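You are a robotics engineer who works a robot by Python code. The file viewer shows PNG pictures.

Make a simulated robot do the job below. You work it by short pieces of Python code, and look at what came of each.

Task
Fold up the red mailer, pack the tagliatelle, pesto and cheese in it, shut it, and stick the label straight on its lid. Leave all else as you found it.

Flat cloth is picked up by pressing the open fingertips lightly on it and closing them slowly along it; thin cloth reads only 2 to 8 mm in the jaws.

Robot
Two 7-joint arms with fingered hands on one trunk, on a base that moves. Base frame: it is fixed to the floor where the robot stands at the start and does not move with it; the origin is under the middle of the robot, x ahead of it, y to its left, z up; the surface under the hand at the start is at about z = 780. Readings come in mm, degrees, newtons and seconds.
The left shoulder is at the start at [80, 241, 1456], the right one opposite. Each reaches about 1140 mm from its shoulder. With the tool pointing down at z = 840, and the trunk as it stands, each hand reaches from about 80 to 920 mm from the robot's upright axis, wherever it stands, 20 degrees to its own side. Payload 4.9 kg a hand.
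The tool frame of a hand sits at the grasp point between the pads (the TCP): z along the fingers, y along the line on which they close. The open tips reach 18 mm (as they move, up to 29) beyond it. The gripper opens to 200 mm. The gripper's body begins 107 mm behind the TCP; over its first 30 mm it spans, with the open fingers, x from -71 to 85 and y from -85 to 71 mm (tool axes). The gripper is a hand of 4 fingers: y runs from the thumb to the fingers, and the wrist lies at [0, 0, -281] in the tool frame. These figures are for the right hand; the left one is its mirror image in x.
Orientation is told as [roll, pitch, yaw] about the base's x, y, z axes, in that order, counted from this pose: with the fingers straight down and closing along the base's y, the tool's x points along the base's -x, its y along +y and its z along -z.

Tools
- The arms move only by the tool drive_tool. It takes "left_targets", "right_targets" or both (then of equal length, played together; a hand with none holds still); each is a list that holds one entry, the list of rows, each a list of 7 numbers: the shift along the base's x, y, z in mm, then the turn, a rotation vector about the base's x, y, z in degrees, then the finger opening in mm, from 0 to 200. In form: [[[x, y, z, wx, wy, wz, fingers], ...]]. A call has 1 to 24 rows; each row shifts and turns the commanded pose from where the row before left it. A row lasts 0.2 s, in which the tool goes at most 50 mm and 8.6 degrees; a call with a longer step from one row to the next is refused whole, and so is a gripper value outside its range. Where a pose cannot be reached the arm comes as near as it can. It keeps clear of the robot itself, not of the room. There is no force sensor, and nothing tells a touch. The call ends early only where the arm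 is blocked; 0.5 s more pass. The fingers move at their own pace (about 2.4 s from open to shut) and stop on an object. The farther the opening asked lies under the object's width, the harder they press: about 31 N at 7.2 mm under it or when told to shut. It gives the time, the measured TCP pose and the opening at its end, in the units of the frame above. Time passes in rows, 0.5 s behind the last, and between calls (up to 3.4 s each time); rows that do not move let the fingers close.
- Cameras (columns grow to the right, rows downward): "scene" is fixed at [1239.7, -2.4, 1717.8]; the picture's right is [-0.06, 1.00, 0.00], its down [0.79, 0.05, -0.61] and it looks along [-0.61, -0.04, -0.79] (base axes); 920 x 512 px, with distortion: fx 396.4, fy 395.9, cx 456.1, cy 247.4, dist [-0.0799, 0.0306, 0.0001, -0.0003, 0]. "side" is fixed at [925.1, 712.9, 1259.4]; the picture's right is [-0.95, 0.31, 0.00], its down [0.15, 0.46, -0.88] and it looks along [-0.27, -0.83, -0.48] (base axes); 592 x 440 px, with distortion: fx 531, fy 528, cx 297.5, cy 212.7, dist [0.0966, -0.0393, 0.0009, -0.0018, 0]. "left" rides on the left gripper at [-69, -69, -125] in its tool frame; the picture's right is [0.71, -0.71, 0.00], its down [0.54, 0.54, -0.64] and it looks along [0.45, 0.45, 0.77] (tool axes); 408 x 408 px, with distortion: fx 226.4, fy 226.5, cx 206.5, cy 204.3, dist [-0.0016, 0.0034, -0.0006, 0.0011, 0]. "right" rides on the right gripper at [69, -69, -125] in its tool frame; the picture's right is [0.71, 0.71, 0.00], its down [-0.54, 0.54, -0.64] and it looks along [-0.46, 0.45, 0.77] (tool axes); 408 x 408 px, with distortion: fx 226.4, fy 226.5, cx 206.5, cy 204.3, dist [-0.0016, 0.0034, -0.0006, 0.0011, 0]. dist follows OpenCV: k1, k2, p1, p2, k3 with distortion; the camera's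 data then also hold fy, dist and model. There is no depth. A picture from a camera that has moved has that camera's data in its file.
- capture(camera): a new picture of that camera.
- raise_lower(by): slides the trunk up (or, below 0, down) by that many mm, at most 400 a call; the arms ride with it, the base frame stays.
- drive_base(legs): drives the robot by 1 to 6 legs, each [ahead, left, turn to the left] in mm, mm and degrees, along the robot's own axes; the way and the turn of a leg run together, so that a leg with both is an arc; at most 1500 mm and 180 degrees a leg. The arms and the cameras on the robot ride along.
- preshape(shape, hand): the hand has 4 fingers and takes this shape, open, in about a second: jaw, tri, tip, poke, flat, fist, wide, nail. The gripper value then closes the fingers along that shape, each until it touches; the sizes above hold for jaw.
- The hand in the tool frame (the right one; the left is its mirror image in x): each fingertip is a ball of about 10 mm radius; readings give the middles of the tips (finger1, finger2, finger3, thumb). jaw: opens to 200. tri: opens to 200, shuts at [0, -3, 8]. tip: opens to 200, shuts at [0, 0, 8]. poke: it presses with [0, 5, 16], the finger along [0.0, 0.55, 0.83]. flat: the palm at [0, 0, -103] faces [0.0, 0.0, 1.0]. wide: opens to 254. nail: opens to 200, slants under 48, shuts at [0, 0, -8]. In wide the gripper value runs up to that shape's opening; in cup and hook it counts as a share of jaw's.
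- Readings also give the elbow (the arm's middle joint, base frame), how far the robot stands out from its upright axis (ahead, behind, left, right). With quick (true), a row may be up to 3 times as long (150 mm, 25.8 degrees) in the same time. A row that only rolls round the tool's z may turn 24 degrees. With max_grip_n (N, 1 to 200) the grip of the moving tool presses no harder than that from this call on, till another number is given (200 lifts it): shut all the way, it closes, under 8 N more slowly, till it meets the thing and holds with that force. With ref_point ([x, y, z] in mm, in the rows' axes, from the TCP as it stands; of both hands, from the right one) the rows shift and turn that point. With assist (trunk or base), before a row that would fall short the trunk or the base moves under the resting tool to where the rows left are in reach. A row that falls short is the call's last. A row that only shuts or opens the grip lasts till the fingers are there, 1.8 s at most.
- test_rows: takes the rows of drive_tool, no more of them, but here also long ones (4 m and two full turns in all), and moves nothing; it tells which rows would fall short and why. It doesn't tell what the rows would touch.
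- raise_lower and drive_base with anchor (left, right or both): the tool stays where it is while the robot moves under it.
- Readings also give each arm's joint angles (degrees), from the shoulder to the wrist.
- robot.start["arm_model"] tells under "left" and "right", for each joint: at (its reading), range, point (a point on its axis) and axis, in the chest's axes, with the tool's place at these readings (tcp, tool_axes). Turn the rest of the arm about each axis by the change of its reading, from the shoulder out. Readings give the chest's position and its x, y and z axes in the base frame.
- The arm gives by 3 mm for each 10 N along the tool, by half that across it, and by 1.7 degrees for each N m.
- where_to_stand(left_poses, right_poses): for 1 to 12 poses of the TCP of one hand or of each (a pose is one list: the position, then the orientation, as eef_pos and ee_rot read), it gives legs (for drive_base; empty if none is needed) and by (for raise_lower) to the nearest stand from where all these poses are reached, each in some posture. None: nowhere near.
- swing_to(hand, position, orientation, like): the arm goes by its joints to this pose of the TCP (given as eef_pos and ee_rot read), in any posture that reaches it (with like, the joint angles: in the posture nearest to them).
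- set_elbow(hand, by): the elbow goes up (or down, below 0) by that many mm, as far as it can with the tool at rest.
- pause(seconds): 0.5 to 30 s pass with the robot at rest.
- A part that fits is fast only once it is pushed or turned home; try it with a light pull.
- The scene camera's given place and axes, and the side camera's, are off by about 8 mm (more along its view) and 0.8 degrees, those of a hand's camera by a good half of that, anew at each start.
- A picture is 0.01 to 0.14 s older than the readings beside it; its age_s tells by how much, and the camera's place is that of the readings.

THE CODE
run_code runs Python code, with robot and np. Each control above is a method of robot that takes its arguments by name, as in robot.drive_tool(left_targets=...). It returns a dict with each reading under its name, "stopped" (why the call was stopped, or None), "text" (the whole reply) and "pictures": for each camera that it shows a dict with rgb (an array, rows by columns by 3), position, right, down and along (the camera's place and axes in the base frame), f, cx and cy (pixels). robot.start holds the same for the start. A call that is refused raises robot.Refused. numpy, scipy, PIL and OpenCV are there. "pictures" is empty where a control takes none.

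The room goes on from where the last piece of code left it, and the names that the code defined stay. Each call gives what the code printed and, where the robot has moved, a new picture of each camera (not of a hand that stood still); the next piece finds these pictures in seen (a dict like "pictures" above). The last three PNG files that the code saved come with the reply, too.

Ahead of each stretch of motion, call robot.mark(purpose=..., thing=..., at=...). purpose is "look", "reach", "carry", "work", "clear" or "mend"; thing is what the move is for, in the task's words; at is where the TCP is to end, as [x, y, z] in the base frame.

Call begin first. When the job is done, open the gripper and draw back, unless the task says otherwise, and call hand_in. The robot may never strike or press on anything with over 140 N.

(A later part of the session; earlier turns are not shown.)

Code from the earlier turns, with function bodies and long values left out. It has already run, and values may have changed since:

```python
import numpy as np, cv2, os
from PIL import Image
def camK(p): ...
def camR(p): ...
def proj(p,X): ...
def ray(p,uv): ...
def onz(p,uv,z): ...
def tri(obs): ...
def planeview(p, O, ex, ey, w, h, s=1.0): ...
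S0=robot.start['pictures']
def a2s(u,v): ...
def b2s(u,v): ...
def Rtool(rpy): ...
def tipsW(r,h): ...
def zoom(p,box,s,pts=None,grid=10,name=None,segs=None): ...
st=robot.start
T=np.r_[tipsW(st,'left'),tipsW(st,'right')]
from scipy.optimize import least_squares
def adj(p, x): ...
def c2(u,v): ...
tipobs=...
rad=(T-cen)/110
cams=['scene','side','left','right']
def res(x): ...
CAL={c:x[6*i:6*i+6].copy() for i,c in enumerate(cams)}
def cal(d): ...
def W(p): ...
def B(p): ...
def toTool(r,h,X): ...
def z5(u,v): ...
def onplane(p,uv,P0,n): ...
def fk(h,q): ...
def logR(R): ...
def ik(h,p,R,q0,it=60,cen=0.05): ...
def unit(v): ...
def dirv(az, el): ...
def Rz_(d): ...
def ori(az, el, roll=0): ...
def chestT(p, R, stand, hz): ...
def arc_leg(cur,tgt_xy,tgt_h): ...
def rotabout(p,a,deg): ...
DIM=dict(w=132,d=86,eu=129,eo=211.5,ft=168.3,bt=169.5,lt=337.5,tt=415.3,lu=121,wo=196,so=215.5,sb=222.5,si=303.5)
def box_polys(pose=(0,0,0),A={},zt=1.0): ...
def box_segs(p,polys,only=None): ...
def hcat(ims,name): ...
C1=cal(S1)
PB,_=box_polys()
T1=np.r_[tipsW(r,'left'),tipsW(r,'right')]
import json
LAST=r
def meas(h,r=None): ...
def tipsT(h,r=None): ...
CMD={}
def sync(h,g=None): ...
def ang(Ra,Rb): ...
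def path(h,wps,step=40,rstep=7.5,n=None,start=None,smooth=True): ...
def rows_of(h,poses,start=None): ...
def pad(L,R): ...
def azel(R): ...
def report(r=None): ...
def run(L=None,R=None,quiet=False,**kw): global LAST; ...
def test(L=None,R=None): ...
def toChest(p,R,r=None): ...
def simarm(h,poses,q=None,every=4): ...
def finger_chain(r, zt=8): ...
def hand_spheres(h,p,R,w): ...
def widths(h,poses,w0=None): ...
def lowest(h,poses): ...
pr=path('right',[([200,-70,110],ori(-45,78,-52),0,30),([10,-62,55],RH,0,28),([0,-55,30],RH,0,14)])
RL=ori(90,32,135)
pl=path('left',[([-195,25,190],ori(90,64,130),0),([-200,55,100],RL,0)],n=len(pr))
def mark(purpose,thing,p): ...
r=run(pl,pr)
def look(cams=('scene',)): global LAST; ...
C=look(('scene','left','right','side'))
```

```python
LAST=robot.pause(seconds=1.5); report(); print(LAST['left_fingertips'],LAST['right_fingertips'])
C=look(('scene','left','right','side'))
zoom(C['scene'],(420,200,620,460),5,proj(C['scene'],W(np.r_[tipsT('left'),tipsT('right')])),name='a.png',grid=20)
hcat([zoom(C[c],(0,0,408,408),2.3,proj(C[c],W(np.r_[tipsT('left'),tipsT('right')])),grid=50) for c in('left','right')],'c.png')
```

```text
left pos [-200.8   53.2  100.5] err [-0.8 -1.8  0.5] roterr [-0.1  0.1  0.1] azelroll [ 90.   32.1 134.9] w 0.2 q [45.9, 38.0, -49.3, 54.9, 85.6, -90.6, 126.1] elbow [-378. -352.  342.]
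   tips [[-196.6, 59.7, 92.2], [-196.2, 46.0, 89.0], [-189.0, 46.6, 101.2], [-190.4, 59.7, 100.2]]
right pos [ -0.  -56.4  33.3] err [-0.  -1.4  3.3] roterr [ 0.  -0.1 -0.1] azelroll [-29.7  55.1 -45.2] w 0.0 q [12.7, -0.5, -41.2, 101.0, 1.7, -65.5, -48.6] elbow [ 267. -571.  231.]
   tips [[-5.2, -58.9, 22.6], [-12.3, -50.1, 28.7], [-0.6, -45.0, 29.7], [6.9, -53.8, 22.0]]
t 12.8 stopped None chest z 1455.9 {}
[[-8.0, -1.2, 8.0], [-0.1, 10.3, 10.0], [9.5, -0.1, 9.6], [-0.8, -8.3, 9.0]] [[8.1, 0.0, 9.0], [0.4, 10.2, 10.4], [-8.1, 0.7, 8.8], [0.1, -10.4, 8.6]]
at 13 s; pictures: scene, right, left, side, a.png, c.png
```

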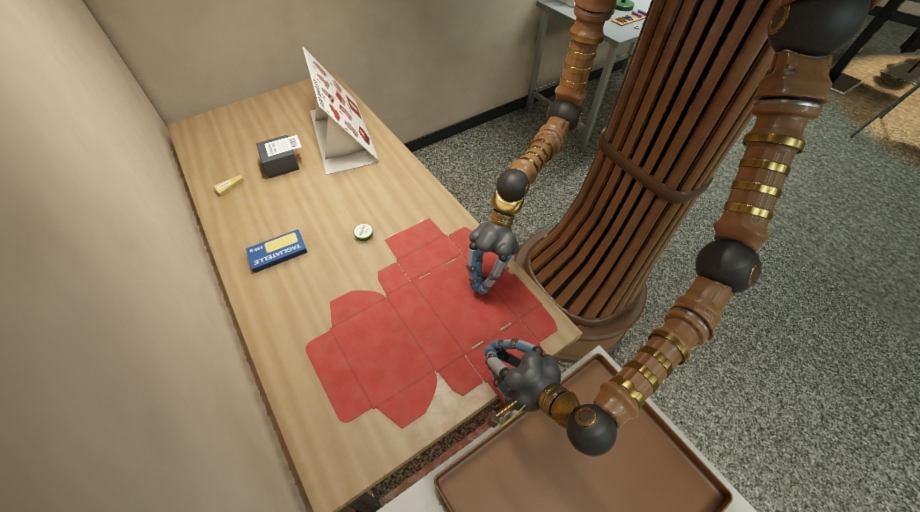

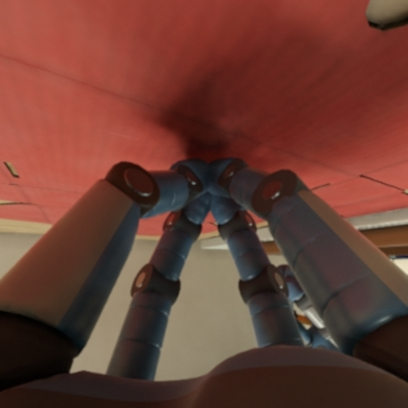

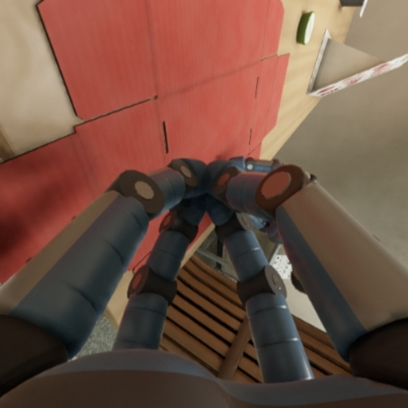

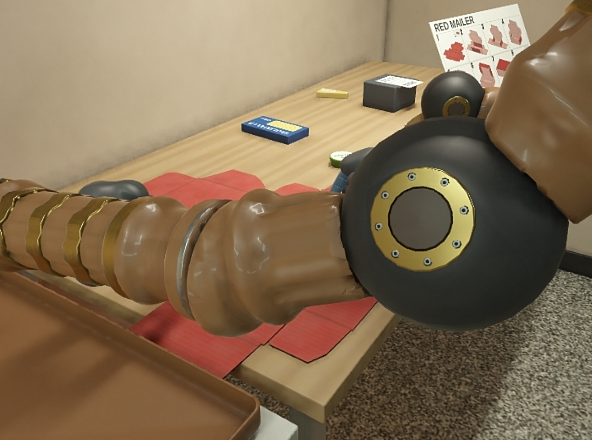

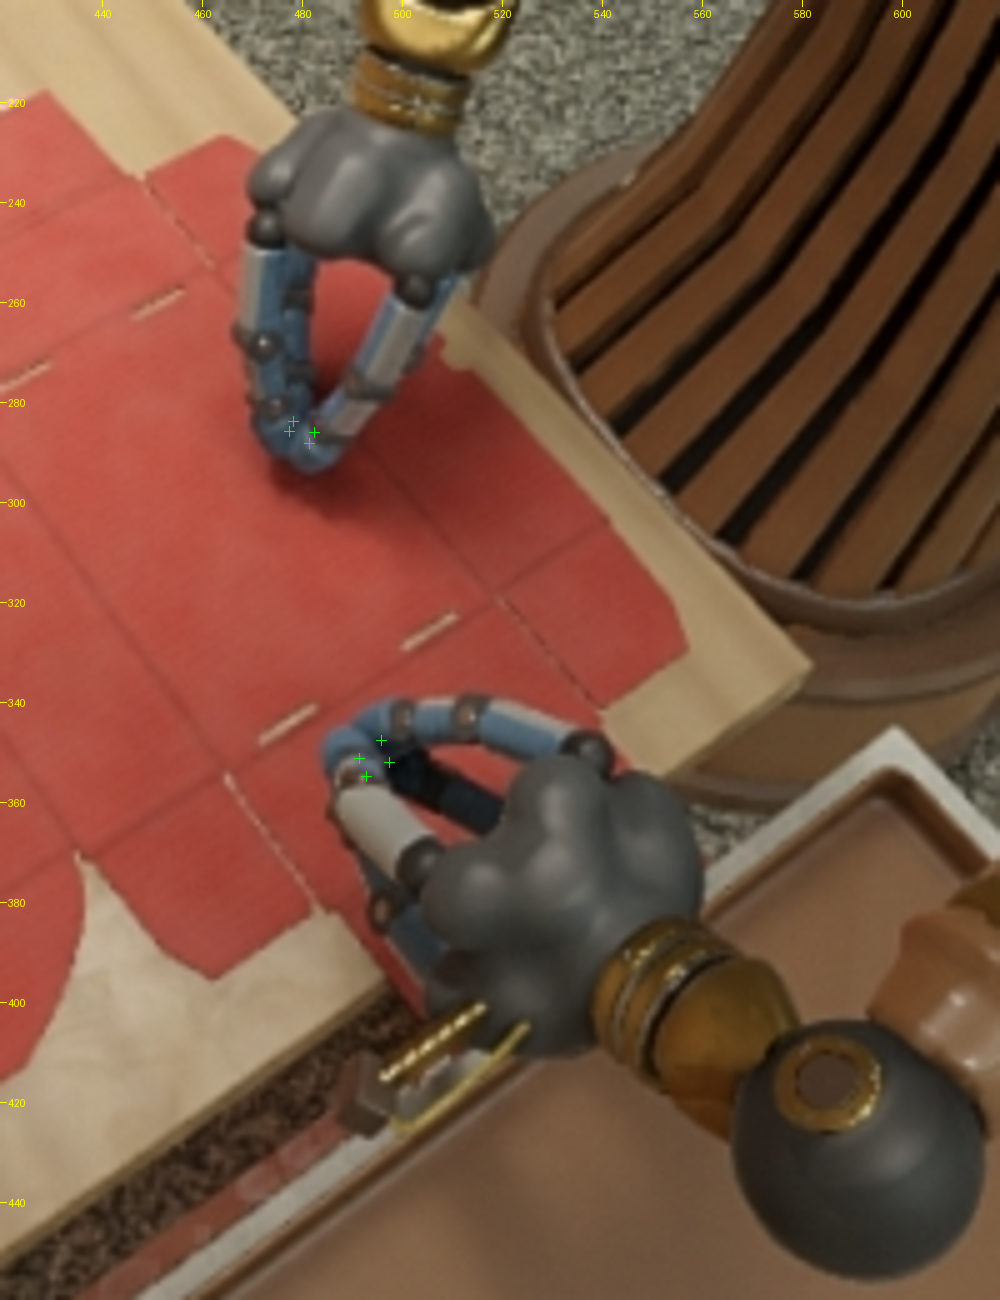

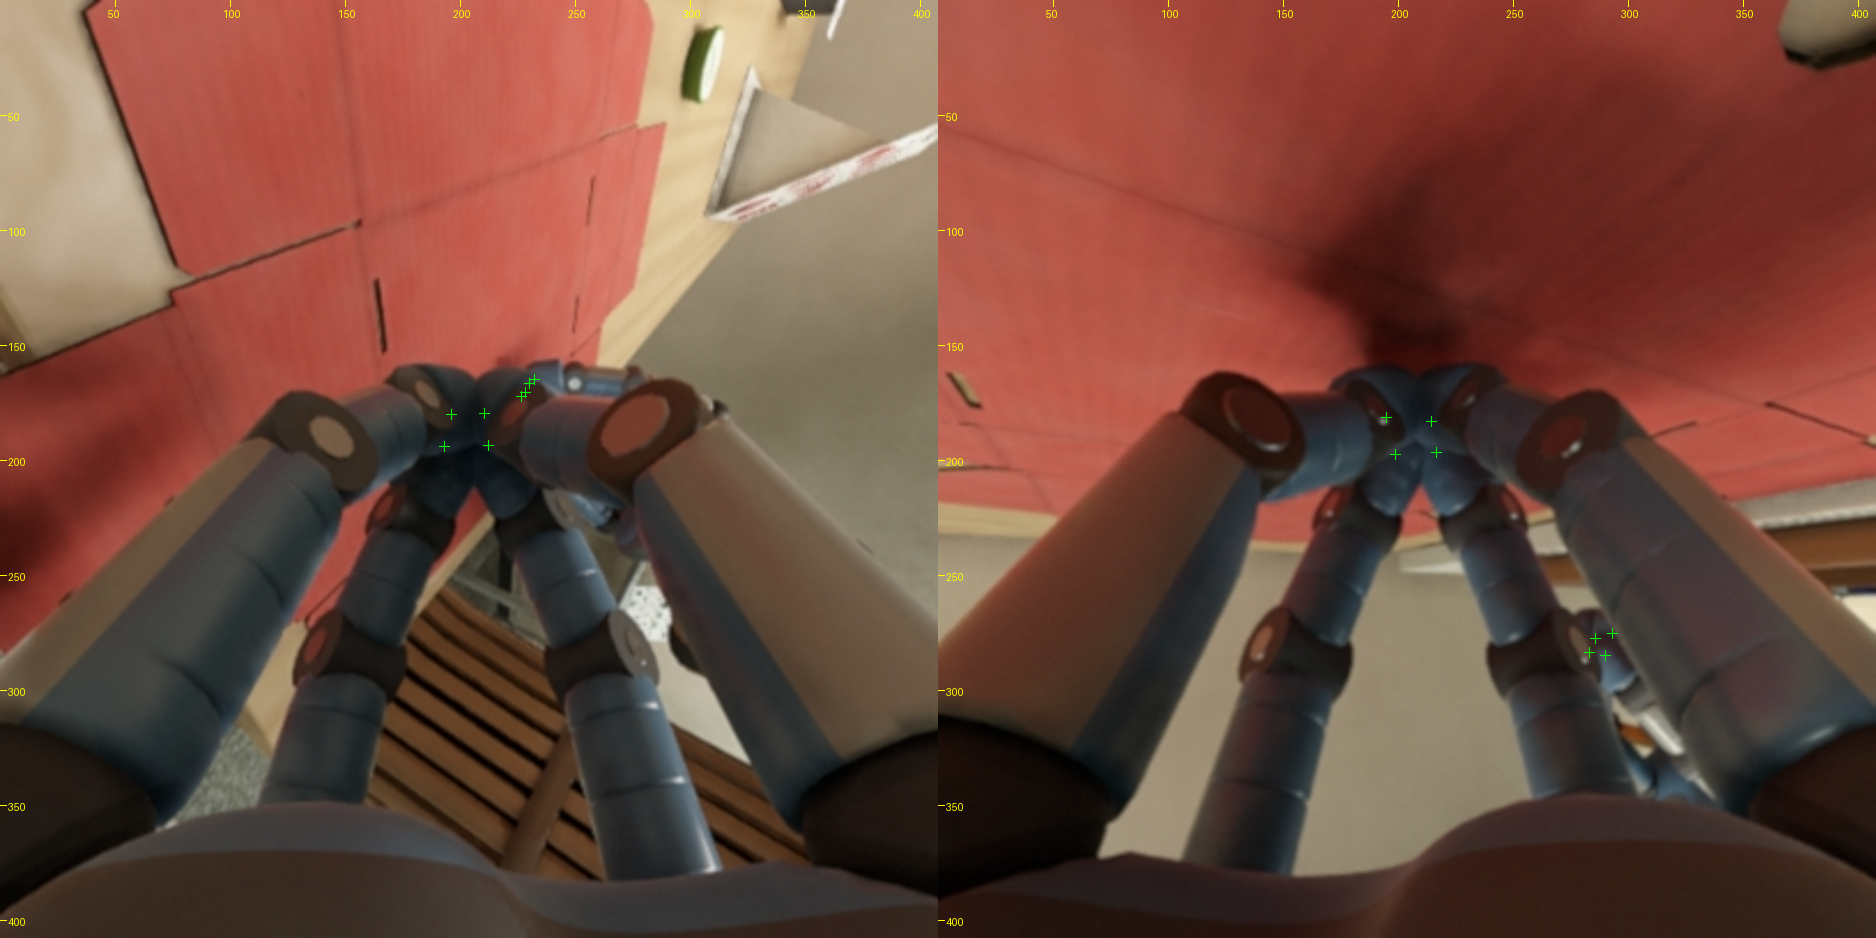

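```python
mark('reach','red mailer (base)',[0,-55,16])
p0=CMD['right'][0]
r=run(R=path('right',[(p0+[0,0,-14],None,None,5)]))
```

```text
!! None {"right joints allow a turn about the tool's z of": [220.0, -120.0]}
left pos [-200.6   52.4  100.3] err [-0.6 -2.6  0.3] roterr [-0.1 -0.1  0.1] azelroll [ 90.   31.9 134.9] w 0.2 q [45.7, 38.1, -49.2, 54.5, 85.6, -90.5, 125.9] elbow [-380. -347.  345.]
   tips [[-196.4, 58.9, 92.0], [-196.0, 45.2, 88.8], [-188.9, 45.8, 101.0], [-190.2, 58.9, 100.0]]
right pos [ -1.5 -55.5  25.3] err [-1.5 -0.5  9.3] roterr [ 0.6 -0.2 -0.1] azelroll [-29.3  54.6 -45.7] w 0.0 q [12.5, -0.4, -41.1, 99.6, 1.6, -63.8, -48.6] elbow [ 267. -571.  231.]
   tips [[-7.5, -57.9, 15.3], [-13.8, -49.1, 20.8], [-2.5, -43.6, 21.6], [4.0, -52.3, 15.2]]
t 13.6 stopped None chest z 1456.3 {"right joints allow a turn about the tool's z of": [220.0, -120.0]}
at 14 s; pictures: scene, right, side
```

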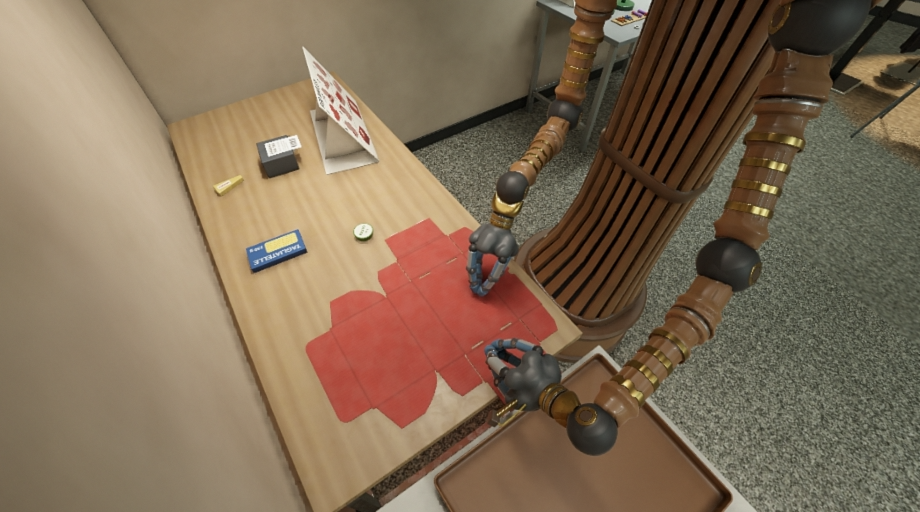

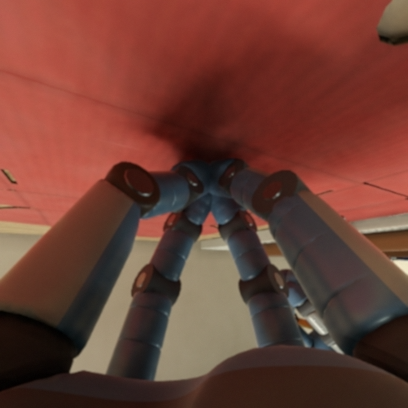

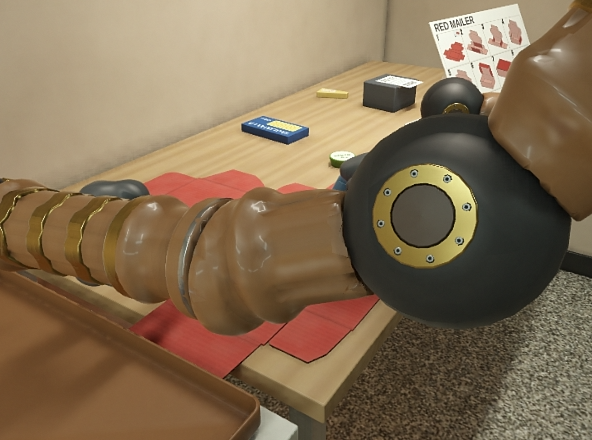

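```python
p0=CMD['right'][0]; tg=p0+[60,-165,2]
mark('work','red mailer (slide it over the table edge)',tg)
r=run(R=path('right',[(p0+[6,-6,1.5],None,None,9),(p0+[24,-50,2],None,None,22),(p0+[56,-150,2],None,None,25),(tg,None,None,12)]))
C=cal(seen) if False else look(('scene','left','right','side'))
PB,_=box_polys((60,-165,0))
zoom(C['scene'],(340,160,640,420),5,segs=box_segs(C['scene'],PB),name='a.png',grid=20)
hcat([zoom(C[c],(0,0,408,408),2.3,segs=box_segs(C[c],PB),grid=50) for c in('left','right')],'c.png')
```

```text
!! None {"right joints allow a turn about the tool's z of": [0.0, -170.0]}
left pos [-201.    54.5  100. ] err [-1.  -0.5  0. ] roterr [-0.1 -0.   0.2] azelroll [ 89.9  32.  134.8] w 0.2 q [45.7, 38.2, -49.2, 54.5, 85.7, -90.5, 126.0] elbow [-381. -350.  340.]
   tips [[-196.8, 61.0, 91.7], [-196.4, 47.3, 88.5], [-189.3, 47.9, 100.7], [-190.6, 61.0, 99.7]]
right pos [  58.5 -220.3   19.3] err [-1.5 -0.3  1.3] roterr [-0. -0. -0.] azelroll [-30.  55. -45.] w 0.0 q [3.7, -25.9, -23.5, 118.7, -0.3, -60.7, -62.1] elbow [ 253. -758.  256.]
   tips [[52.9, -222.6, 8.6], [46.2, -214.0, 14.7], [57.4, -208.4, 15.5], [65.0, -217.9, 8.2]]
t 16.6 stopped None chest z 1456.0 {"right joints allow a turn about the tool's z of": [0.0, -170.0]}
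at 17 s; pictures: scene, right, side, a.png, c.png
```

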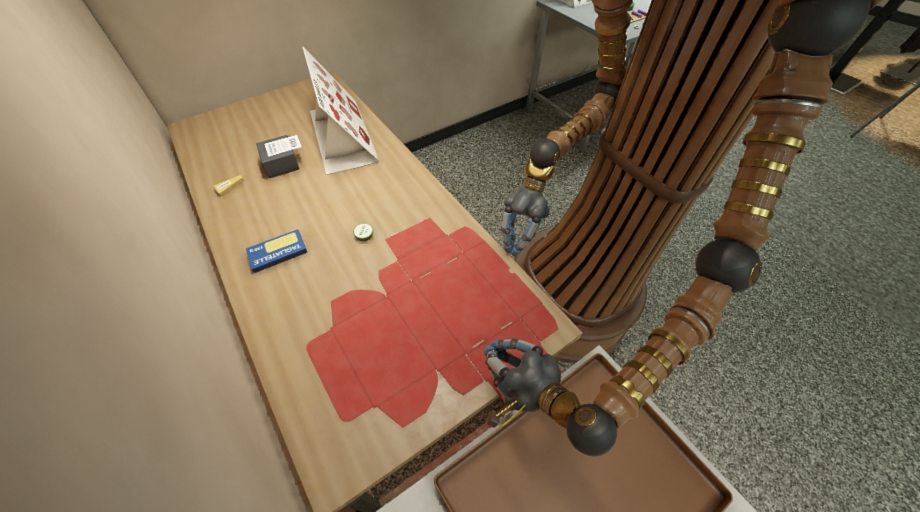

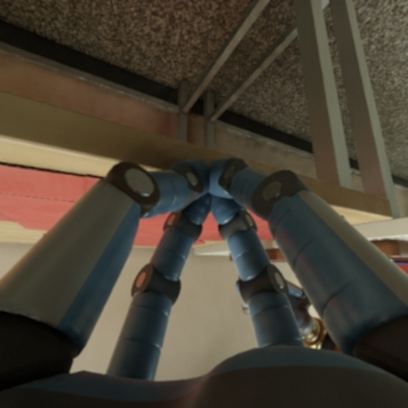

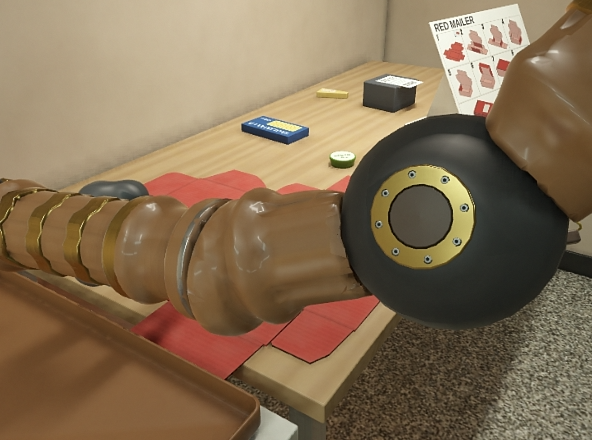

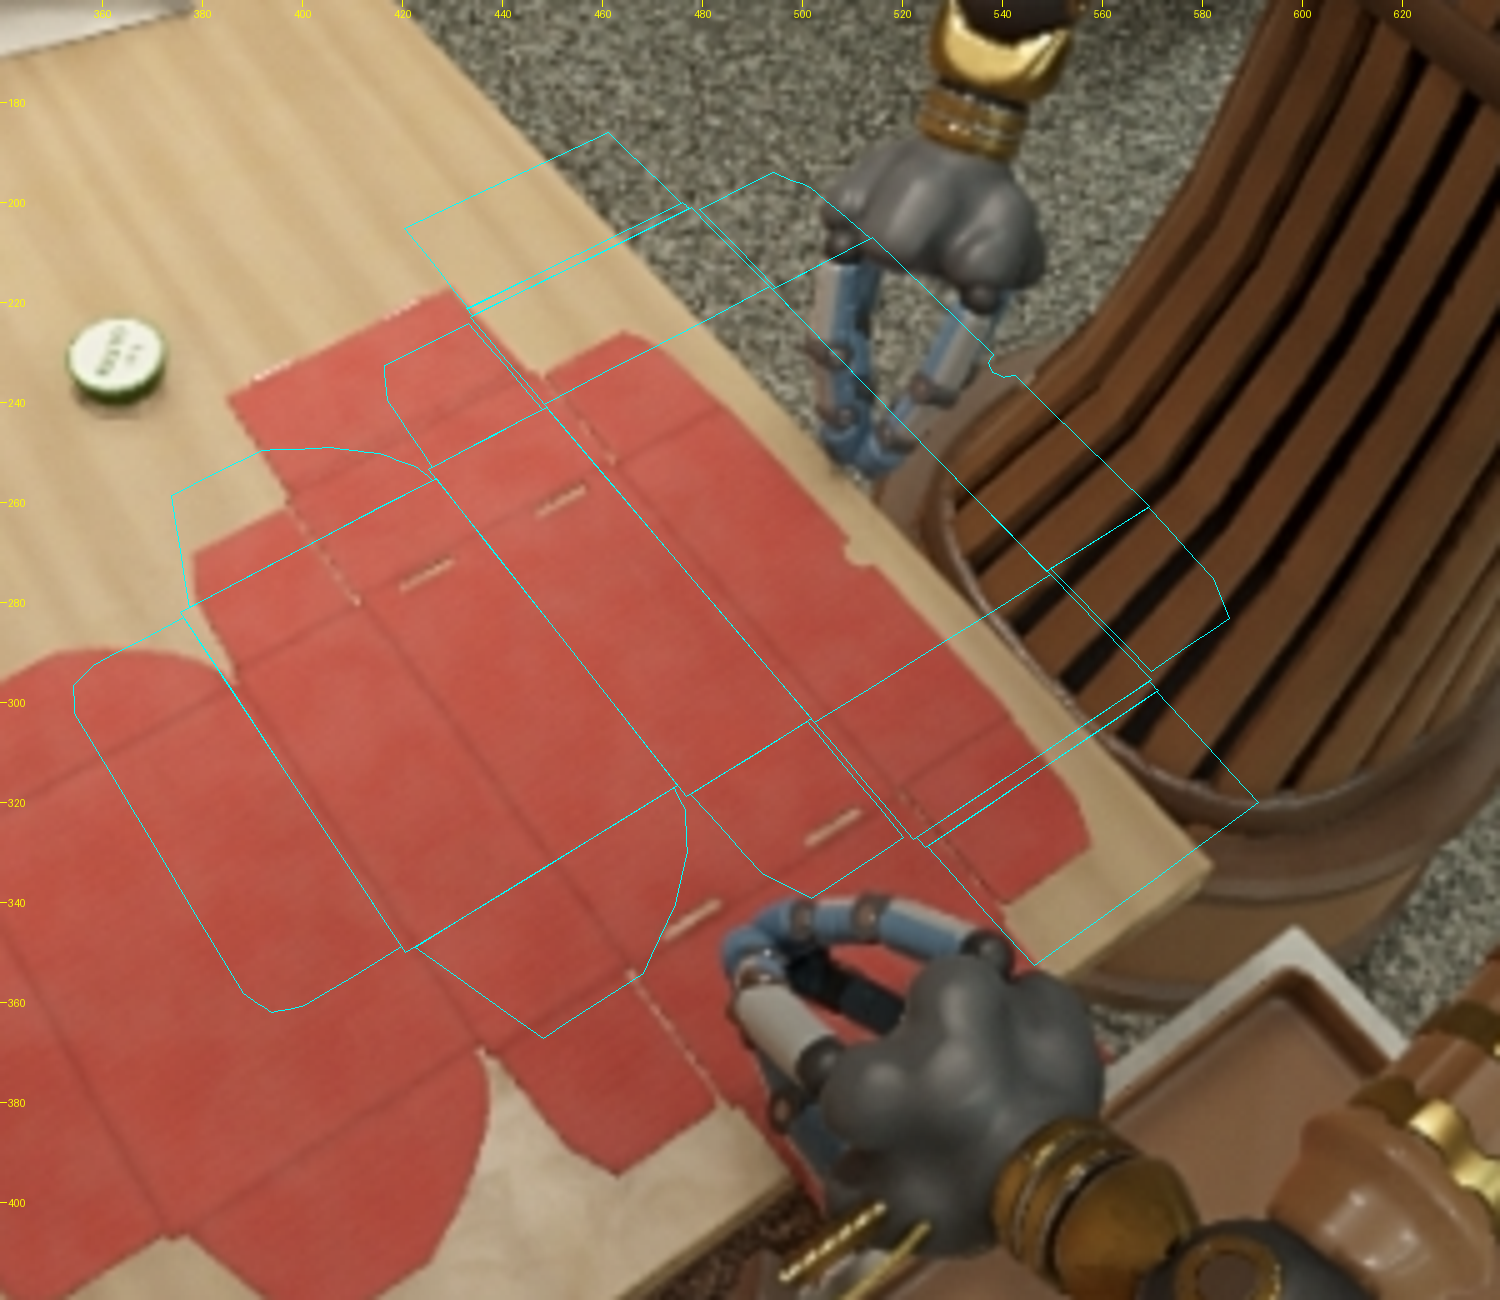

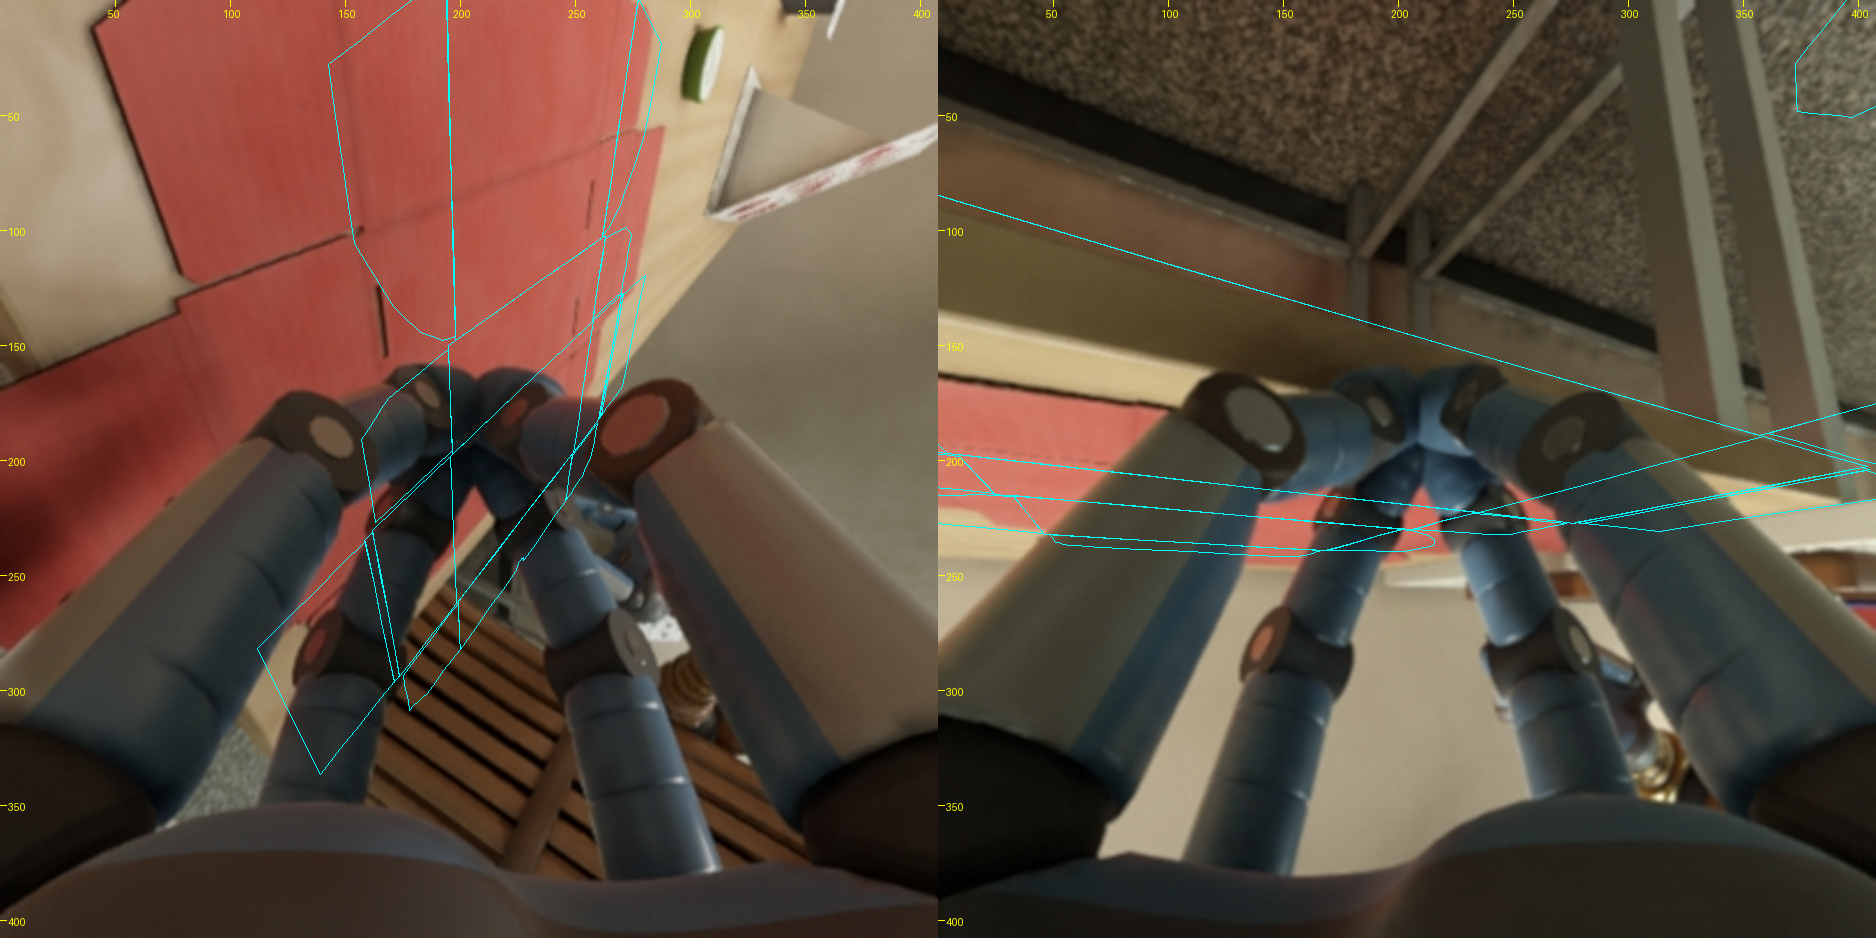

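```python
fs=sorted(os.listdir('pics'),key=lambda f:os.path.getmtime('pics/'+f)); print(len(fs),fs)
im=Image.open('pics/'+[f for f in fs if 'right' in f][-1]); print(im.info)
```

```text
96 ['001_scene.png', '021_right.json', '007_left.json', '015_scene.json', '001_right.png', '019_side.png', '005_right.png', '012_right.png', '024_left.png', '019_scene.json', '009_scene.png', '023_scene.png', '009_side.png', '000_scene.png', '003_side.png', '005_side.png', '007_right.json', '010_scene.png', '000_left.json', '016_left.json', '003_right.png', '001_right.json', '000_left.png', '003_left.json', '009_scene.json', '018_side.png', '007_scene.png', '021_scene.png', '005_right.json', '021_left.json', '019_right.png', '027_scene.png', '000_scene.json', '021_scene.json', '011_left.png', '005_side.json', '013_side.json', '021_right.png', '001_side.png', '001_side.json', '005_scene.png', '003_side.json', '027_side.png', '027_scene.json', '005_scene.json', '003_scene.json', '009_right.json', '003_scene.png', '000_right.png', '011_left.json', '009_side.json', '021_side.json', '015_scene.png', '027_side.json', '021_side.png', '001_left.png', '009_left.json', '007_side.json', '023_scene.json', '007_side.png', '009_right.png', '001_left.json', '024_left.json', '018_side.json', '026_side.png', '007_left.png', '007_scene.json', '007_right.png', '019_right.json', '017_right.json', '025_right.json', '019_left.json', '027_left.png', '019_left.png', '010_scene.json', '009_left.png', '005_left.json', '000_side.json', '019_side.json', '027_right.json', '005_left.png', '027_left.json', '003_right.json', '027_right.png', '016_left.png', '003_left.png', '021_left.png', '012_right.json', '013_side.png', '026_side.json', '001_scene.json', '025_right.png', '000_right.json', '000_side.png', '019_scene.png',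 '017_right.png']
{}
at 17 s; pictures: none, as the robot has not moved
```

```python
print(open('pics/012_right.json').read())
def loadpic(n):
    j=json.load(open('pics/'+n+'.json')); p={k:(np.array(v) if isinstance(v,list) else v) for k,v in j.items()}
    p['rgb']=np.array(Image.open('pics/'+n+'.png').convert('RGB')); return p
for f in sorted(fs):
    if f.endswith('json') and ('left' in f or 'right' in f): j=json.load(open('pics/'+f)); print(f,j.get('position'))
```

```text
{"position": [524.9, 101.3, 861.6], "right": [0.373, 0.9278, -0.0056], "down": [0.2432, -0.0919, 0.9656], "along": [0.8955, -0.3614, -0.2599], "f": 226.4, "cx": 206.5, "cy": 204.3, "fy": 226.5, "dist": [-0.0016, 0.0034, -0.0006, 0.0011, 0], "model": "radial", "age_s": 0.026}
000_left.json [736.0, 167.7, 1130.3]
000_right.json [568.7, -403.0, 1025.3]
001_left.json [736.0, 167.7, 1130.3]
001_right.json [568.7, -403.0, 1025.3]
003_left.json [818.3, 8.9, 1130.1]
003_right.json [262.8, -194.0, 1026.4]
005_left.json [818.3, 8.9, 1130.1]
005_right.json [262.8, -194.0, 1026.4]
007_left.json [818.3, 8.9, 1130.1]
007_right.json [262.8, -194.0, 1026.4]
009_left.json [1033.9, 70.8, 946.7]
009_right.json [524.6, 101.3, 873.9]
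011_left.json [1034.1, 70.3, 946.7]
012_right.json [524.9, 101.3, 861.6]
016_left.json [1034.9, 70.3, 947.0]
017_right.json [525.2, 100.6, 859.2]
019_left.json [1034.9, 70.3, 947.0]
019_right.json [525.2, 100.6, 859.2]
021_left.json [1033.5, 70.6, 947.5]
021_right.json [524.4, 99.9, 851.1]
024_left.json [1034.4, 70.9, 945.8]
025_right.json [377.5, 193.2, 845.3]
027_left.json [1034.4, 70.9, 945.8]
027_right.json [377.5, 193.2, 845.3]
at 17 s; pictures: none, as the robot has not moved
```

```python
from scipy.ndimage import map_coordinates, gaussian_filter
def redmap(p):
    a=p['rgb'].astype(float); return gaussian_filter((a[...,0]-a[...,1])/(a[...,0]+a[...,1]+30),0.6)
def outline(D):
    # straight silhouette edges of the flat blank: (a,b,outward normal)
    E=[]
    for s in(-1,1):
        E+=[((s*D['eo'],-95),(s*D['eo'],-145),(s,0)),((s*D['eo'],95),(s*D['eo'],145),(s,0)),((s*D['wo'],252),(s*D['wo'],299),(s,0)),
            ((s*20,-D['ft']),(s*122,-D['ft']),(0,-1)),((s*D['tu'],345),(s*D['tu'],388),(s,0)),((s*5,D['tt']),(s*88,D['tt']),(0,1)),
            ((s*230,D['ia']),(s*295,D['ib']),(0,1)),((s*230,-D['ia']),(s*295,-D['ib']),(0,-1))]
    E+=[((D['si'],-22),(D['si'],22),(1,0))]
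    return E
def edgepts(D,pose,z,n=6):
    X=[];N=[]
    for a,b,nn in outline(D):
        X+=list(np.linspace(a,b,n)); N+=[nn]*n
    R=Rz_(pose[2]); X=np.c_[X,np.zeros(len(X))]@R.T+[pose[0],pose[1],z]; N=np.c_[N,np.zeros(len(N))]@R.T
    return X,N
def findedges(p,rm,X,N,rng=5,lo=0.15,hi=0.2):
    uv=proj(p,W(X)); T_=np.cross(N,[0,0,1.]); t=proj(p,W(X+T_))-uv; nn=proj(p,W(X+N))-uv
    t/=np.linalg.norm(t,axis=1,keepdims=True)+1e-9; n=np.c_[-t[:,1],t[:,0]]; n*=np.sign((n*nn).sum(1))[:,None]
    s=np.arange(-rng,rng+.01,.25); out=[]; H,Wd=rm.shape
    for i in range(len(X)):
        if not(6<uv[i,0]<Wd-7 and 6<uv[i,1]<H-7): continue
        pr_=np.mean([map_coordinates(rm,[uv[i,1]+s*n[i,1]+k*t[i,1],uv[i,0]+s*n[i,0]+k*t[i,0]],order=1) for k in(-1,0,1)],0)
        g=-np.gradient(pr_); j=g.argmax()
        if 3<j<len(s)-4 and pr_[max(0,j-8)]>hi and pr_[min(len(s)-1,j+8)]<lo: out.append((i,uv[i]+s[j]*n[i],n[i]))
    return out
views=[(n,loadpic(n)) for n in['000_scene','000_side','000_left','000_right','003_scene','003_side','003_left','003_right','019_left','019_right','021_right']]
RM={n:redmap(p) for n,p in views}
dk=['eo','wo','ft','tu','tt','ia','ib','si']; d0=[211.5,196,168.3,117,415.3,82.8,80.7,303.5]
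tip1=[(W([0,0,0])*0+T1[i],c,uv) for i,c,uv in []]
x=np.r_[np.concatenate([CAL[c] for c in cams]),0,0,0,0.6,2.5,d0,np.zeros(6*4)]
# extra tip picks from the second stand (zoom 4.5 at 290,140 and zoom 4 at 60,140)
z45=lambda u,v:((u+.5)/4.5-.5+290,(v+.5)/4.5-.5+140); z4=lambda u,v:((u+.5)/4-.5+60,(v+.5)/4-.5+140)
def near(c,uv): return int(np.argmin(np.linalg.norm(proj(C1[c],T1)-uv,axis=1)))
tp1=[(c,near(c,uv),uv) for c,uv in[('scene',z45(357,235)),('scene',z45(588,273)),('scene',z45(651,114)),('scene',z45(804,866)),('scene',z45(1168,940)),('side',z4(365,220)),('side',z4(947,175))]]
cen1=np.r_[[T1[:4].mean(0)]*4,[T1[4:].mean(0)]*4]; rad1=(T1-cen1)/110
for it in range(3):
    Cs={n:adj(p,x[6*cams.index(n[4:]):][:6]) for n,p in views}
    X,N=edgepts(dict(zip(dk,x[29:37])),x[24:27],x[27])
    obs={n:findedges(Cs[n],RM[n],X,N,rng=6 if it==0 else 4) for n,p in views}
    def res(x):
        X,N=edgepts(dict(zip(dk,x[29:37])),x[24:27],x[27]); r=[]
        for n,p in views:
            o=obs[n]
            if not o: continue
            q=adj(p,x[6*cams.index(n[4:]):][:6])
            if n[4:] in('left','right'):
                k={'000':0,'003':1,'019':2,'021':3}[n[:3]]*2+(n[4:]=='right'); q['position']=q['position']+x[37+3*k:40+3*k]
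            idx=[a[0] for a in o]; r+=list(((proj(q,W(X[idx]))-np.array([a[1] for a in o]))*np.array([a[2] for a in o])).sum(1)/0.8)
        Cc={c:adj(S0[c],x[6*i:6*i+6]) for i,c in enumerate(cams[:2])}
        for c,i,uv in tipobs: r+=list((proj(Cc[c],T[i]+rad[i]*x[28])-uv)/0.8)
        for c,i,uv in tp1: r+=list((proj(Cc[c],T1[i]+rad1[i]*x[28])-uv)/0.8)
        r+=list(x[0:3]/6)+list(x[3:6]/.6)+list(x[6:9]/6)+list(x[9:12]/.6)+list(x[12:15]/3)+list(x[15:18]/.35)+list(x[18:21]/3)+list(x[21:24]/.35)+list(x[37:]/0.7)
        return np.array(r)
    s=least_squares(res,x,loss='soft_l1'); x=s.x
    print({n:len(o) for n,o in obs.items()}, 'rms',np.sqrt(np.mean(res(x)**2)).round(2))
sd_=np.sqrt(np.diag(np.linalg.inv(s.jac.T@s.jac)))
print(x[:24].reshape(4,6).round(2)); print(sd_[:24].reshape(4,6).round(2)); print('pose,z,dr',x[24:29].round(2),sd_[24:29].round(2)); print(dict(zip(dk,x[29:37].round(1))),x[37:].round(1))
xcal=x.copy()
```

```text
{'000_scene': 102, '000_side': 94, '000_left': 14, '000_right': 56, '003_scene': 88, '003_side': 59, '003_left': 30, '003_right': 71, '019_left': 43, '019_right': 14, '021_right': 13} rms 0.6
{'000_scene': 102, '000_side': 93, '000_left': 13, '000_right': 56, '003_scene': 86, '003_side': 58, '003_left': 30, '003_right': 72, '019_left': 43, '019_right': 15, '021_right': 12} rms 0.41
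{'000_scene': 102, '000_side': 93, '000_left': 13, '000_right': 55, '003_scene': 86, '003_side': 58, '003_left': 30, '003_right': 73, '019_left': 43, '019_right': 15, '021_right': 13} rms 0.41
[[ 5.67  2.45 -5.04 -0.04 -0.46  0.88]
 [-5.13  7.1   7.88 -0.46  0.45 -0.31]
 [ 0.29 -2.38  8.93  0.1  -0.04 -0.04]
 [-0.28 -1.53  9.34  0.05  0.18 -0.09]]
[[3.59 2.26 1.92 0.12 0.19 0.09]
 [1.1  0.81 1.77 0.06 0.08 0.07]
 [1.2  1.06 1.24 0.12 0.14 0.1 ]
 [1.22 1.08 1.12 0.07 0.13 0.09]]
pose,z,dr [-0.15 -0.09  0.09  0.41  2.05] [0.62 0.48 0.08 0.69 0.49]
{'eo': np.float64(211.9), 'wo': np.float64(195.7), 'ft': np.float64(169.0), 'tu': np.float64(117.7), 'tt': np.float64(414.6), 'ia': np.float64(83.4), 'ib': np.float64(81.5), 'si': np.float64(303.3)} [-0.  -0.8 -0.2  0.2  0.7  0.3  0.1  0.3  0.2 -1.  -0.6 -0.2 -0.   0.1
 -0.5 -0.  -0.   0.3  0.   0.   0.   0.3  0.2 -0.5]
at 17 s; pictures: none, as the robot has not moved
```

```python
CAL={c:xcal[6*i:6*i+6].copy() for i,c in enumerate(cams)}
DIM.update(eo=211.9,ft=169.0,tt=414.8)
def run(L=None,R=None,quiet=False,**kw):
    global LAST
    L,R=pad(L,R); n=len(L or R)
    for i in range(0,n,24):
        a={}
        for h,X in(('left',L),('right',R)):
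            if X: a[h+'_targets']=[rows_of(h,X[i:i+24])]
        LAST=robot.drive_tool(**a,**kw)
        for h,X in(('left',L),('right',R)):
            if X: CMD[h]=X[i:i+24][-1]
        extra={k:v for k,v in LAST.items() if k not in st and k!='text' and 'allow a turn' not in k}
        if LAST['stopped'] or extra: print('!!',LAST['stopped'],extra); break
    if not quiet: report()
    return LAST
RV=ori(-30,90,-45)
pr=path('right',[([52,-190,70],ori(-30,62,-45),200,30),([15,20,85],RV,200,35),([0,100,42],RV,200,30),([0,100,14],RV,200,8)])
print(lowest('right',pr)); test(None,pr); simarm('right',pr)
```

```text
[26, 44, 47, 51, 54, 58, 61, 65, 62, 46, 29, 18, 9, 1, -5]
15 rows: every row is in reach
right fingertips at the last pose, as now bent (base frame): [[759.0, -70.0, 787.0], [771.0, -74.0, 786.0], [766.0, -85.0, 787.0], [753.0, -82.0, 788.0]]
  right 3 [  5.  -1. -34. 112.   1. -92. -48.] 0 0 elbow [ 265. -574.  229.]
  right 7 [ 11.  44. -67.  75.  40. -93. -25.] 0 0 elbow [ 319. -282.  367.]
  right 11 [ -5.  57. -70.  38.  55. -75. -36.] 0 0 elbow [ 224. -225.  446.]
  right 14 [ -8.  57. -69.  31.  55. -72. -38.] 0 0 elbow [ 203. -229.  445.]
at 17 s; pictures: scene, side
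```

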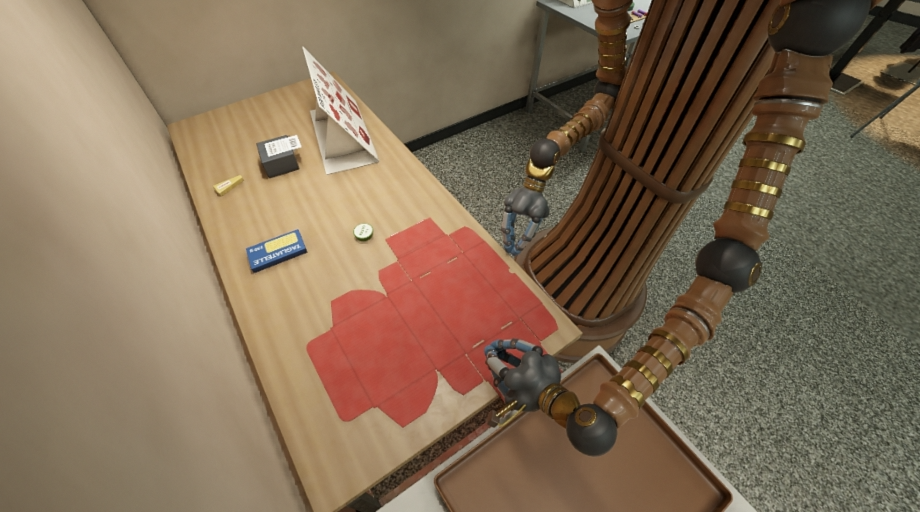

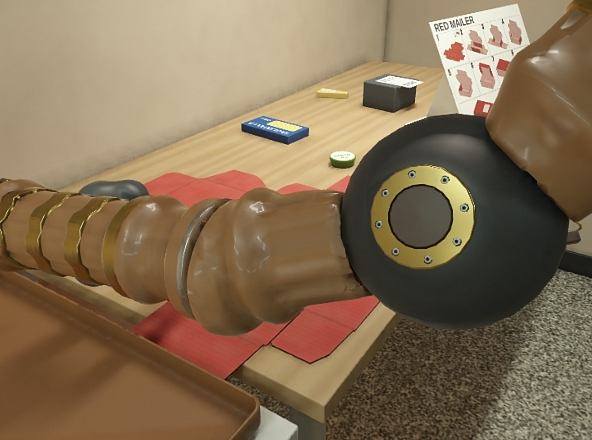

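```python
pr=path('right',[([52,-190,70],ori(-30,62,-45),200,30),([22,10,85],RV,200,35),([10,85,48],RV,200,26),([10,85,30],RV,200,10)])
mark('mend','red mailer (grip it with the pads)',[10,85,16])
r=run(R=pr)
if r['right_gripper_width']>190:
    r=run(R=path('right',[([10,85,15],None,None,5)]))
```

```text
left pos [-201.1   54.9   99.8] err [-1.1 -0.1 -0.2] roterr [-0.1 -0.   0.2] azelroll [ 89.9  32.  134.8] w 0.2 q [46.2, 37.8, -49.3, 55.4, 85.5, -90.6, 126.3] elbow [-377. -353.  342.]
   tips [[-196.9, 61.4, 91.5], [-196.5, 47.6, 88.3], [-189.4, 48.3, 100.5], [-190.7, 61.3, 99.5]]
right pos [10.8 84.4 33.5] err [ 0.8 -0.6  3.5] roterr [-0.  -0.1 -0.1] azelroll [ 105.1   89.9 -180. ] w 200.1 q [-12.4, 42.3, -26.6, 48.9, 17.4, -88.0, -44.6] elbow [ 207. -283.  371.]
   tips [[-17.8, -20.9, 24.8], [-95.6, 113.7, 24.3], [39.2, 190.5, 25.7], [116.7, 55.9, 26.2]]
t 20.4 stopped None chest z 1455.8 {"right joints allow a turn about the tool's z of": [230.0, -140.0]}
left pos [-200.9   54.3  100.1] err [-0.9 -0.7  0.1] roterr [-0.1 -0.   0.2] azelroll [ 89.9  32.  134.8] w 0.2 q [46.1, 37.8, -49.3, 55.4, 85.5, -90.6, 126.3] elbow [-381. -352.  338.]
   tips [[-196.7, 60.8, 91.8], [-196.3, 47.1, 88.6], [-189.2, 47.7, 100.8], [-190.5, 60.8, 99.8]]
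right pos [ 9.7 84.2 20.1] err [-0.3 -0.8  5.1] roterr [-0.  -0.1 -0.1] azelroll [ 105.1   89.9 -180. ] w 200.0 q [-13.1, 42.9, -26.5, 45.8, 17.6, -85.5, -45.0] elbow [ 203. -279.  374.]
   tips [[-18.5, -22.4, 11.6], [-96.7, 113.5, 10.9], [38.2, 190.3, 12.3], [115.7, 55.7, 12.8]]
t 21.3 stopped None chest z 1456.5 {"right joints allow a turn about the tool's z of": [230.0, -130.0]}
at 21 s; pictures: scene, right, side
```

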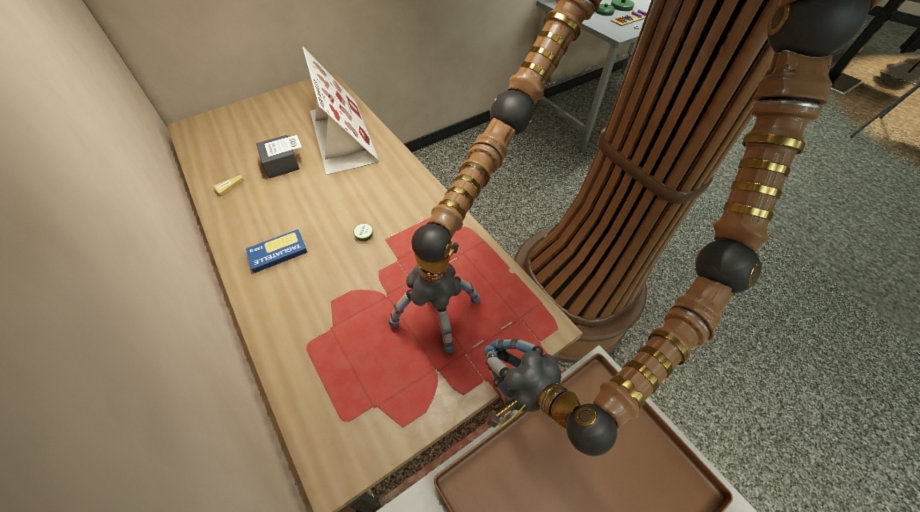

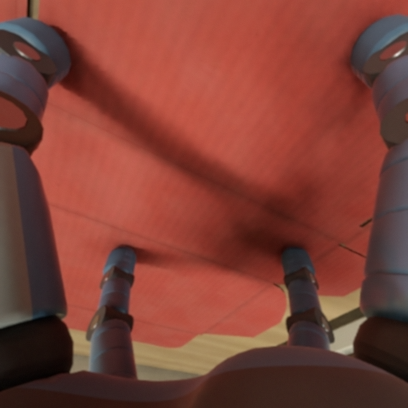

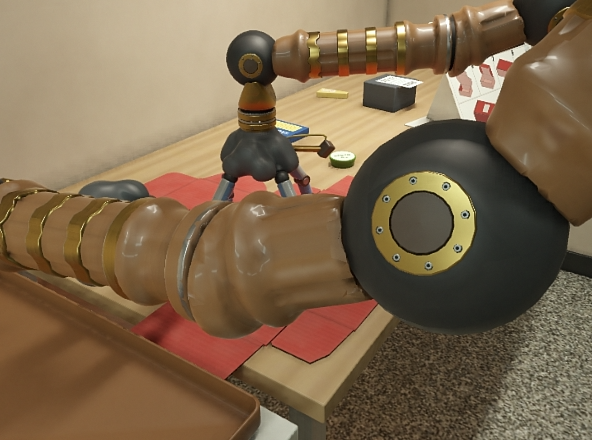

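```python
def rebase(h,d): CMD[h]=(CMD[h][0]+np.array(d,float),CMD[h][1],CMD[h][2])
rebase('right',[0,-0.8,3.0]); rebase('left',[-0.9,-0.7,0])
def fitflat(Cs,pose,rng=(7,4,3)):
    D=dict(zip(dk,xcal[29:37])); pose=np.array(pose,float); RMs={c:redmap(p) for c,p in Cs.items()}
    for g in rng:
        X,N=edgepts(D,pose,1.0); ob={c:findedges(p,RMs[c],X,N,rng=g) for c,p in Cs.items()}
        def res(x):
            X,_=edgepts(D,x,1.0); r=[0.]*3
            for c,o in ob.items():
                if o: r+=list(((proj(Cs[c],W(X[[a[0] for a in o]]))-np.array([a[1] for a in o]))*np.array([a[2] for a in o])).sum(1))
            return np.array(r)
        s=least_squares(res,pose,loss='soft_l1',f_scale=.5); pose=s.x
    return pose,len(s.fun),np.median(abs(s.fun))
def now(r=None): return cal((r or LAST)['pictures'])
print(fitflat({'scene':now()['scene']},(1,-2,0)))
p0=CMD['right'][0]; tg=p0+[58,-163,-1.5]
mark('work','red mailer (slide it over the table edge)',tg)
r=run(R=path('right',[(p0+[3,-2,-1.5],None,None,5),(p0+[22,-32,-1.5],None,None,14)]))
f=fitflat({'scene':now()['scene']},(23,-34,0)); print(f)
if f[1]>50 and abs(f[0][1]+34)<6 and f[2]<0.6:
    r=run(R=path('right',[(p0+[54,-148,-1.5],None,None,26),(tg,None,None,12)]))
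    print(fitflat({'scene':now()['scene']},(59,-165,0)))
```

```text
Traceback (most recent call last):
  File "code22", line 16, in <module>
    print(fitflat({'scene':now()['scene']},(1,-2,0)))
                           ~~~~~^^^^^^^^^
KeyError: 'scene'
at 21 s; pictures: none, as the robot has not moved
```

```python
print(fitflat(look(),(1,-2,0)))
p0=CMD['right'][0]; tg=p0+[58,-163,-1.5]
mark('work','red mailer (slide it over the table edge)',tg)
r=run(R=path('right',[(p0+[3,-2,-1.5],None,None,5),(p0+[22,-32,-1.5],None,None,14)]))
f=fitflat(look(),(23,-34,0)); print(f)
if f[1]>50 and abs(f[0][1]+34)<6 and f[2]<0.6:
    r=run(R=path('right',[(p0+[54,-148,-1.5],None,None,26),(tg,None,None,12)]))
    print(fitflat(look(),(59,-165,0)))
```

```text
(array([ 0.5179928 , -2.62367292,  0.1742471 ]), 89, np.float64(0.009111685458293937))
left pos [-201.2   54.6  100. ] err [-0.3  0.3  0. ] roterr [-0.1 -0.   0.2] azelroll [ 89.9  32.  134.8] w 0.2 q [46.1, 37.9, -49.3, 55.2, 85.5, -90.6, 126.2] elbow [-378. -354.  339.]
   tips [[-197.0, 61.1, 91.7], [-196.6, 47.3, 88.5], [-189.5, 48.0, 100.7], [-190.8, 61.0, 99.7]]
right pos [29.5 53.4 19.6] err [-2.5  1.2  3.1] roterr [-0.  -0.  -0.2] azelroll [  0.   90.  -74.8] w 198.3 q [-9.2, 36.2, -27.2, 57.8, 15.7, -90.5, -44.7] elbow [ 232. -315.  336.]
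   tips [[1.1, -53.2, 11.1], [-77.6, 82.3, 12.1], [58.1, 159.5, 11.8], [135.4, 24.7, 12.1]]
t 22.6 stopped None chest z 1456.3 {"right joints allow a turn about the tool's z of": [230.0, -140.0]}
(array([ 14.37614594, -23.71400146,  -0.22607895]), 91, np.float64(0.035266169596296595))
at 23 s; pictures: scene, right, side
```

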